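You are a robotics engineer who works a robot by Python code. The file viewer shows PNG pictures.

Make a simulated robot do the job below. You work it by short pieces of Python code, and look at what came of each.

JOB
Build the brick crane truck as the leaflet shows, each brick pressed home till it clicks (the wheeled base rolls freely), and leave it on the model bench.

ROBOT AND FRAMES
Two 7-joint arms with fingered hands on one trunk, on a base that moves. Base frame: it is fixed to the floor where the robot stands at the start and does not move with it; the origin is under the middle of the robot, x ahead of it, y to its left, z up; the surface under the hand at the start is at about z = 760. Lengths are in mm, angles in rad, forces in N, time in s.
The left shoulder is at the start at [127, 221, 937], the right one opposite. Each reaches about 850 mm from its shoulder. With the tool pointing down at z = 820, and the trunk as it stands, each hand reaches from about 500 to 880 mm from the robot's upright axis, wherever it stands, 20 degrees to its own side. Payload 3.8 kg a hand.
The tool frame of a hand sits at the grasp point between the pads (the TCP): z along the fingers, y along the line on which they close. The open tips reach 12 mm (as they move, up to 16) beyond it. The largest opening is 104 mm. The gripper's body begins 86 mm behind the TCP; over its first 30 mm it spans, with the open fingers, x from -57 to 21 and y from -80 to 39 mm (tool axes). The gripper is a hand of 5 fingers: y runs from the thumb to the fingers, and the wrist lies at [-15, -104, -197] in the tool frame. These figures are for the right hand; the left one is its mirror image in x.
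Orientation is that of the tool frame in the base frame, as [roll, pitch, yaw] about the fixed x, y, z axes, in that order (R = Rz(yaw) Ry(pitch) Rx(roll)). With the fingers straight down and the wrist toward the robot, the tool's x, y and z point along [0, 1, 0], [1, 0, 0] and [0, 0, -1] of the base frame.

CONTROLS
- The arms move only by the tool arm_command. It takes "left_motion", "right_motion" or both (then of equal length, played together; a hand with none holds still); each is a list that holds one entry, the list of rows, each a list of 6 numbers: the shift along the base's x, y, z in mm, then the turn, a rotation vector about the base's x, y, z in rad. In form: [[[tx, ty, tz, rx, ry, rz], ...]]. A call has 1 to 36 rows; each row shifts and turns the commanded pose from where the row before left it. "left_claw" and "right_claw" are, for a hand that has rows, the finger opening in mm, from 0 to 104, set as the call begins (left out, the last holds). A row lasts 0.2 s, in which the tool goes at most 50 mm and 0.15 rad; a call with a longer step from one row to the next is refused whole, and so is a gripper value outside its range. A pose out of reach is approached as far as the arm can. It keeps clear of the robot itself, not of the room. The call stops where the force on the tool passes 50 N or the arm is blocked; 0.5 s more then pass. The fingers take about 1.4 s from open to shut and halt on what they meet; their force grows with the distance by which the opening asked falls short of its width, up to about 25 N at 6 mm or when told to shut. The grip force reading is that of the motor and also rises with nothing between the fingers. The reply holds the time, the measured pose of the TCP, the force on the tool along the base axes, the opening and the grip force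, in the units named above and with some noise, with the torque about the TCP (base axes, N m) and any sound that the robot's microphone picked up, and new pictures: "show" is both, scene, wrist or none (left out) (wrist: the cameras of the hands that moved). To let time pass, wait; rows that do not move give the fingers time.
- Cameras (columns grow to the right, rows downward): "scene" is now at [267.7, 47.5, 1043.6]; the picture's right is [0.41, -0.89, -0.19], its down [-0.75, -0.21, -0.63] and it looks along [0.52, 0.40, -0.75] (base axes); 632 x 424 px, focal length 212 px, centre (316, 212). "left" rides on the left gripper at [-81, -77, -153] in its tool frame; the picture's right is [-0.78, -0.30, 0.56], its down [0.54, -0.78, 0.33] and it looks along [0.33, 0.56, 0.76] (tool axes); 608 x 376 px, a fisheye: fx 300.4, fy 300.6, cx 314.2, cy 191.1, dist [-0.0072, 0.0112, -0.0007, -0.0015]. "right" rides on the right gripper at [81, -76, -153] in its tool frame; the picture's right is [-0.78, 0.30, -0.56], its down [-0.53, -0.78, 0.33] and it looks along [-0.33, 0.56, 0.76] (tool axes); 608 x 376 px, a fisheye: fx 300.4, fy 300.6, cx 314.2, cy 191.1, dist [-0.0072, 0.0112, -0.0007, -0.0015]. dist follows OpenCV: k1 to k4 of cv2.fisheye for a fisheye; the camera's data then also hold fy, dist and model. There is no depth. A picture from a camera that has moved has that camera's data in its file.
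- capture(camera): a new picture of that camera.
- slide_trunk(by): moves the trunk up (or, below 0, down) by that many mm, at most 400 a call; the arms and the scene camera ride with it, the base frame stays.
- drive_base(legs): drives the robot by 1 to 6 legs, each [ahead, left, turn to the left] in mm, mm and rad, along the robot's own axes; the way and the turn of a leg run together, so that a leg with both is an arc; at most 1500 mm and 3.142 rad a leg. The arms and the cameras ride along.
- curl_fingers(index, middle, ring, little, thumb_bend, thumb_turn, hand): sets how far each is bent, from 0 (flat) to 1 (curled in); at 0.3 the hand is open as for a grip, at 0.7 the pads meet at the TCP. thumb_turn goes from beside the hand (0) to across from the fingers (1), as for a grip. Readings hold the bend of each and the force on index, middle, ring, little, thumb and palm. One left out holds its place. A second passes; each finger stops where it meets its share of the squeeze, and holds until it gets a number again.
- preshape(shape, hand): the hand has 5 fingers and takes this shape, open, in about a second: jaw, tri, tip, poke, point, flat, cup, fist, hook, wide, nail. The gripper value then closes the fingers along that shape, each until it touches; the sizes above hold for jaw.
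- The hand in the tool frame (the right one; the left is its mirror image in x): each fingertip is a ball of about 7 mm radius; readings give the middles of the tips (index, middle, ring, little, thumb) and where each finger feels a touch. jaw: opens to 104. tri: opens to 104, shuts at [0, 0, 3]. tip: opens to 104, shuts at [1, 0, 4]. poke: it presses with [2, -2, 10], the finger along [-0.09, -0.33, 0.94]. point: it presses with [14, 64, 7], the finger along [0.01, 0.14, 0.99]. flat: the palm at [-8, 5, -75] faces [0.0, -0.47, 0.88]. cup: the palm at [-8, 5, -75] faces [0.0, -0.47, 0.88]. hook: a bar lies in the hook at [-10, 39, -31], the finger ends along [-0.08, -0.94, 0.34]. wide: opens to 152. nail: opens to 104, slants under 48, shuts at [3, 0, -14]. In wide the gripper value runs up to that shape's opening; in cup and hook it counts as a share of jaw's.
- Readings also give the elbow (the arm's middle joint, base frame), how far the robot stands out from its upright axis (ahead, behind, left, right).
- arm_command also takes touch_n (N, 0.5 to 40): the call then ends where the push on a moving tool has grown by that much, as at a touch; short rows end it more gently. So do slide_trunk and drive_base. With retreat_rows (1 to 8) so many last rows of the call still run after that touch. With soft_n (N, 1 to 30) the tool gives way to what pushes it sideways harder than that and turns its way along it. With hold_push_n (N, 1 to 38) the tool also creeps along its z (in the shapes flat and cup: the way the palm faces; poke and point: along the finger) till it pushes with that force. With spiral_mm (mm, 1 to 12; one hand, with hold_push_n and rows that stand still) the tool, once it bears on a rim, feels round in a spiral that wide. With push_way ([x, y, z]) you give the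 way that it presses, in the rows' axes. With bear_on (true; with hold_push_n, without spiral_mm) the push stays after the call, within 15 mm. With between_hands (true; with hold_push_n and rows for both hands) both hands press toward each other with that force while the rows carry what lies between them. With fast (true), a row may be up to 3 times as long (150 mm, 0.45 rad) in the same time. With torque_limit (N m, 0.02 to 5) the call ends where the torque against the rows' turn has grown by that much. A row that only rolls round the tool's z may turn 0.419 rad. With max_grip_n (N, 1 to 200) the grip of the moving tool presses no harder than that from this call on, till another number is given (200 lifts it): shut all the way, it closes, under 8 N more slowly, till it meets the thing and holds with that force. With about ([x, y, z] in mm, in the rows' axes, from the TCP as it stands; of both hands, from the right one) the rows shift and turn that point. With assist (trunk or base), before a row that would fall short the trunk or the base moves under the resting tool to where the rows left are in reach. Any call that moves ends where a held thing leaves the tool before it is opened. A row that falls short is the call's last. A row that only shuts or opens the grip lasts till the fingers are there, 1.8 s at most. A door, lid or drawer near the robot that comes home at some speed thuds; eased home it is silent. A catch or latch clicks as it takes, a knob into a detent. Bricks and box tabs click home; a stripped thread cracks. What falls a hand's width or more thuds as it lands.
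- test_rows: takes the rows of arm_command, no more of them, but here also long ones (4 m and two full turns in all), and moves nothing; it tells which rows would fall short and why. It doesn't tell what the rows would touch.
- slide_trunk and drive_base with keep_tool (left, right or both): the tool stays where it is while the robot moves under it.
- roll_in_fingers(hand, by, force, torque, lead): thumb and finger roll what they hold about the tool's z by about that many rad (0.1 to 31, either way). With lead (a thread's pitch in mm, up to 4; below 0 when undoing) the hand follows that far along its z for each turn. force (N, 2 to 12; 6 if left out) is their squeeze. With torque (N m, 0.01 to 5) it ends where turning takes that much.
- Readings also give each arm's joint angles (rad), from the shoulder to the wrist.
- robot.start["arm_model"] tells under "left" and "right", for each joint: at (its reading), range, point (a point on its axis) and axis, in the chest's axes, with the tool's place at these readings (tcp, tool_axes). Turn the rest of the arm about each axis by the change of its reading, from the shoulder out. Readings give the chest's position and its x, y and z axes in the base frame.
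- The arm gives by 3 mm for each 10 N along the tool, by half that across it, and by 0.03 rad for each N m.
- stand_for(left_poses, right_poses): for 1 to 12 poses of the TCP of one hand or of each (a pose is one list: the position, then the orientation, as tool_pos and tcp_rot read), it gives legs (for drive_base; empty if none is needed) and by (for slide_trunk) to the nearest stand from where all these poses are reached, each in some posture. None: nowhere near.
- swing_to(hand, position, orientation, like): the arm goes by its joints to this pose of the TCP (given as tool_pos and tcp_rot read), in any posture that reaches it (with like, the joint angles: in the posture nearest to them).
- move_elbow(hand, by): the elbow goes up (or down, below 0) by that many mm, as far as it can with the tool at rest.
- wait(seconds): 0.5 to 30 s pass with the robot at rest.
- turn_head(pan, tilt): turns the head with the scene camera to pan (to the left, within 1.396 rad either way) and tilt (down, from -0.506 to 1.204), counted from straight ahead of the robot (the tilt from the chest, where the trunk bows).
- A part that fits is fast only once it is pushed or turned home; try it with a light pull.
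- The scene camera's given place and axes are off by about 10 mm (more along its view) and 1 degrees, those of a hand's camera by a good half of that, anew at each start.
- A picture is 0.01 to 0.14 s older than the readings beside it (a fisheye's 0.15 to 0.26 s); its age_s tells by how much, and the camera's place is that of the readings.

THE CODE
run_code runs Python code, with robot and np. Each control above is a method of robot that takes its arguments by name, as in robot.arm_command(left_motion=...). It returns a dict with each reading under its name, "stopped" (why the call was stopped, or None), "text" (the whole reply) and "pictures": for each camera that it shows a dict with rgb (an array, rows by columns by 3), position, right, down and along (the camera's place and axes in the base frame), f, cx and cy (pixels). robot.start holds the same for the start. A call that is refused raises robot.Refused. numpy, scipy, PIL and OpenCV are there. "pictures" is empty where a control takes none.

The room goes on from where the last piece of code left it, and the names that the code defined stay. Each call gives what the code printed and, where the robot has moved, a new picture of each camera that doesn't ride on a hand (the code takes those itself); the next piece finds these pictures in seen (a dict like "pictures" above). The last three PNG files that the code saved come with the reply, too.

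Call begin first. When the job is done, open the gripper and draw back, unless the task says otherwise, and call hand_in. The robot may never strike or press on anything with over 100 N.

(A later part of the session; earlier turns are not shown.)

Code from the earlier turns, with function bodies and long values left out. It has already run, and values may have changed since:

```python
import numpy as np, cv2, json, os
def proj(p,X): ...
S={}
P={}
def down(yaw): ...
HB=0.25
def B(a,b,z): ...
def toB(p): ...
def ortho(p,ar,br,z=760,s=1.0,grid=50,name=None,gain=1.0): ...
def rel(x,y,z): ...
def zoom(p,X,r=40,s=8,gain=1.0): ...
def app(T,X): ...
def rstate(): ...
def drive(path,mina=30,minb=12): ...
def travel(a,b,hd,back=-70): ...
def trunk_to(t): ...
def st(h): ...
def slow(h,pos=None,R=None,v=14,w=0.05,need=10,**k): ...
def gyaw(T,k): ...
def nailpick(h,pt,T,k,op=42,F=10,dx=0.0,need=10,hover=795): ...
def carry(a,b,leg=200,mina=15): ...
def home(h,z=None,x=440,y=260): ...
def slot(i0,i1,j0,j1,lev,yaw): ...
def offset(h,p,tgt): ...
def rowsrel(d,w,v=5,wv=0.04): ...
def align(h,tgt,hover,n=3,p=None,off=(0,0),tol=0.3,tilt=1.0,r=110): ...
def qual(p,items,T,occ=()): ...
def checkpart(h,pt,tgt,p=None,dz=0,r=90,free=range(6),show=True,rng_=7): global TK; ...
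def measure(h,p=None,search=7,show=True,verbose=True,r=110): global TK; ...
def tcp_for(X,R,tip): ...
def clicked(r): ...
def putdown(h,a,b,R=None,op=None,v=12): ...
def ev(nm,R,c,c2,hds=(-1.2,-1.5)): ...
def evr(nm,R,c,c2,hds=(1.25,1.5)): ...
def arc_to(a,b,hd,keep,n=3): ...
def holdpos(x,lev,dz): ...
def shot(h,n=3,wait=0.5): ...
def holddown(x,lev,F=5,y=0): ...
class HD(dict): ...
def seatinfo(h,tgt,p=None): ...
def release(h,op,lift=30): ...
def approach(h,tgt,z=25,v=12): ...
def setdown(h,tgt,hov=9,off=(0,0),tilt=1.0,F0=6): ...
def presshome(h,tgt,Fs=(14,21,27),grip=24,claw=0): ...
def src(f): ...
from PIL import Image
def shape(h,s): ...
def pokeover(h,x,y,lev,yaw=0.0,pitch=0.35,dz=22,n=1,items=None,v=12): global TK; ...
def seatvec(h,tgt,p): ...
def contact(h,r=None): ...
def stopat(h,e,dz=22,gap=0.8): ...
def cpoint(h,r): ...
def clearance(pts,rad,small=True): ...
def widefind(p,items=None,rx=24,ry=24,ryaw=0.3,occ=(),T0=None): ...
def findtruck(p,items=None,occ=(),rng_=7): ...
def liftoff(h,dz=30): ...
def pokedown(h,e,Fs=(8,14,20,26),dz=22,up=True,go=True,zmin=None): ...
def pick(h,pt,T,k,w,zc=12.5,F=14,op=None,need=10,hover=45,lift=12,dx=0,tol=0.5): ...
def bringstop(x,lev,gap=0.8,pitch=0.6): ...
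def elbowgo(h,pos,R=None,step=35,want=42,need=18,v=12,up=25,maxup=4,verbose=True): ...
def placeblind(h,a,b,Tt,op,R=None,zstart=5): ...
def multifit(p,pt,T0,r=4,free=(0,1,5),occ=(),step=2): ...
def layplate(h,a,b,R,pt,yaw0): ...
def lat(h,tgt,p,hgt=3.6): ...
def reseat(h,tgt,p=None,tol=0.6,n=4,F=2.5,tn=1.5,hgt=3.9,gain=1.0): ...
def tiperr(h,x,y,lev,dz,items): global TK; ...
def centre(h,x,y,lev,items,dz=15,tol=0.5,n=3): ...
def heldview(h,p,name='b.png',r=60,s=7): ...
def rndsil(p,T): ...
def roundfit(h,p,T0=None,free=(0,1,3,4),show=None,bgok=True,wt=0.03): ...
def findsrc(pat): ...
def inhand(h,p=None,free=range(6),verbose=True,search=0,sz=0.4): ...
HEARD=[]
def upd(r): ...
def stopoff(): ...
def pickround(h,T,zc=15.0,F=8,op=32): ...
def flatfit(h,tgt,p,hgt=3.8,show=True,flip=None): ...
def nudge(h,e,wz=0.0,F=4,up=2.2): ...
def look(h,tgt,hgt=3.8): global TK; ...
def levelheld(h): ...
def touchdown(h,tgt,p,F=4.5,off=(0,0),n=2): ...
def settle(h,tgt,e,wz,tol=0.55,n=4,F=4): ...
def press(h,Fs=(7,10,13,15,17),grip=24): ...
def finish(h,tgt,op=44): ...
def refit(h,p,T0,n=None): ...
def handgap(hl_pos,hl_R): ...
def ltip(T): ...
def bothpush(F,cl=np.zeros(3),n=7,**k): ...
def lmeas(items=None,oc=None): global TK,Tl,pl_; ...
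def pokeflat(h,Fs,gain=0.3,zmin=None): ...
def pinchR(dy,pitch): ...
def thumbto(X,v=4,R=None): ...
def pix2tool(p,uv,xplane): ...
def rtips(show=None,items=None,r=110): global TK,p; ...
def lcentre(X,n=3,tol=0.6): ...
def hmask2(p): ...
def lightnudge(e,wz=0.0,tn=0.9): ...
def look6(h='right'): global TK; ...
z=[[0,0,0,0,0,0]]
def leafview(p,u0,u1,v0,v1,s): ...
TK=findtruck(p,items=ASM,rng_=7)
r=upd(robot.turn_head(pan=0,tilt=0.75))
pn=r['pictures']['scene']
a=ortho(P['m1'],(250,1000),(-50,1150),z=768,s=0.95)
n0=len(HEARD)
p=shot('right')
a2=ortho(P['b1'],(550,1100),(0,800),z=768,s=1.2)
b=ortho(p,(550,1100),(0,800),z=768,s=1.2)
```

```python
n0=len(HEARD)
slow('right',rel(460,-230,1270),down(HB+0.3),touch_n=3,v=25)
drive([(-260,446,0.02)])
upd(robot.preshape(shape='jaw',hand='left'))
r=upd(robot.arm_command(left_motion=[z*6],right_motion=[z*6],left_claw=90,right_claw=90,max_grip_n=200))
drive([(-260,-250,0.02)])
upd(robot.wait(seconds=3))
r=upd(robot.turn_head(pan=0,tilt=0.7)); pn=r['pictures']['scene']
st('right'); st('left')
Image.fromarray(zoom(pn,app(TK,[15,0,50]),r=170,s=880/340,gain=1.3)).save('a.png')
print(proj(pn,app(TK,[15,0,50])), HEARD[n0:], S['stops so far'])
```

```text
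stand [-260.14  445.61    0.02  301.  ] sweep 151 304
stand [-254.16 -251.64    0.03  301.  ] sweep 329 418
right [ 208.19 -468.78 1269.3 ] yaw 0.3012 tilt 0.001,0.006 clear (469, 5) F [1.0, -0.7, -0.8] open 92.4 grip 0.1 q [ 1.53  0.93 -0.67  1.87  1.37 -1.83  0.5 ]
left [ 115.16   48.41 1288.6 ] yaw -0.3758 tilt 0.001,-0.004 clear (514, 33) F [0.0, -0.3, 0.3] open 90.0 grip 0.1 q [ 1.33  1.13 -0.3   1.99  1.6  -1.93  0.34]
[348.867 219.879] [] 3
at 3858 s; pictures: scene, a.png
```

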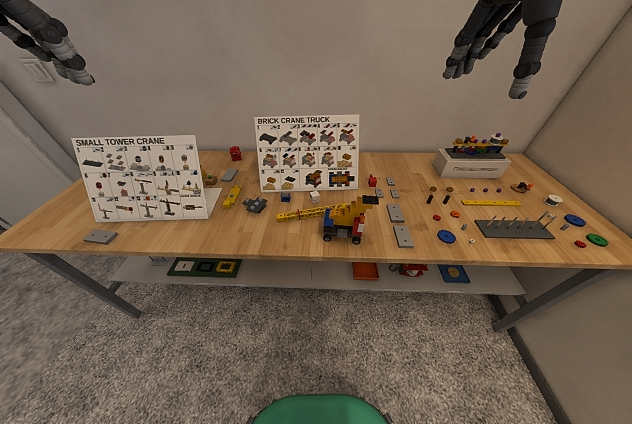

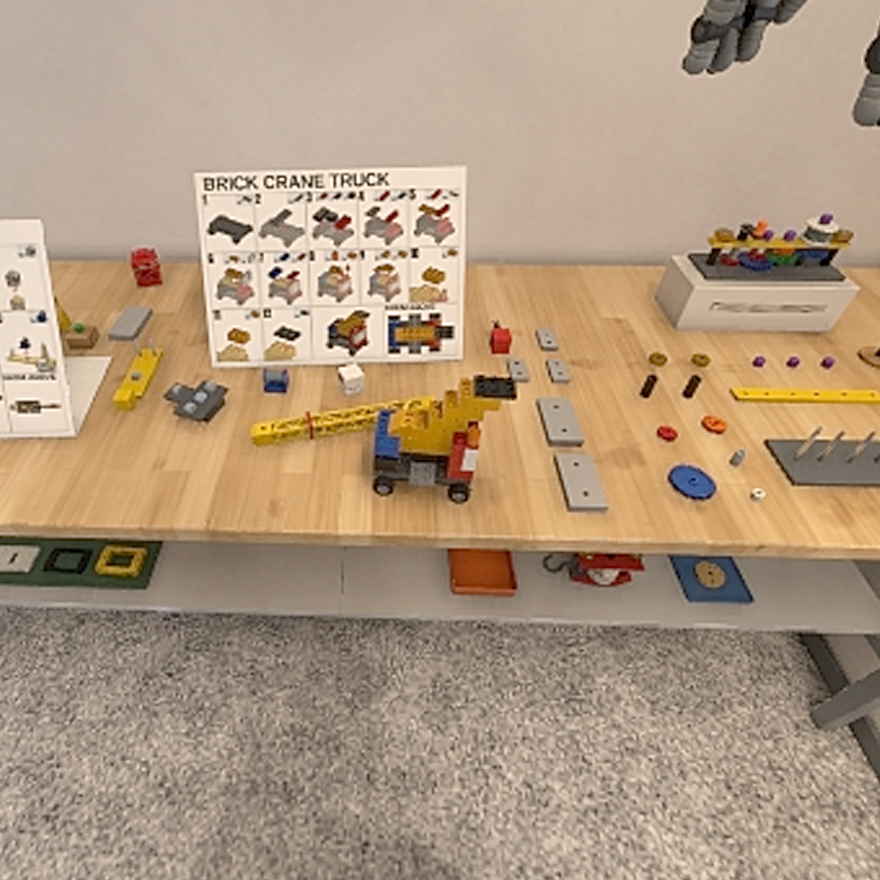

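Request:
hand_in()

```text
Handed in.
```

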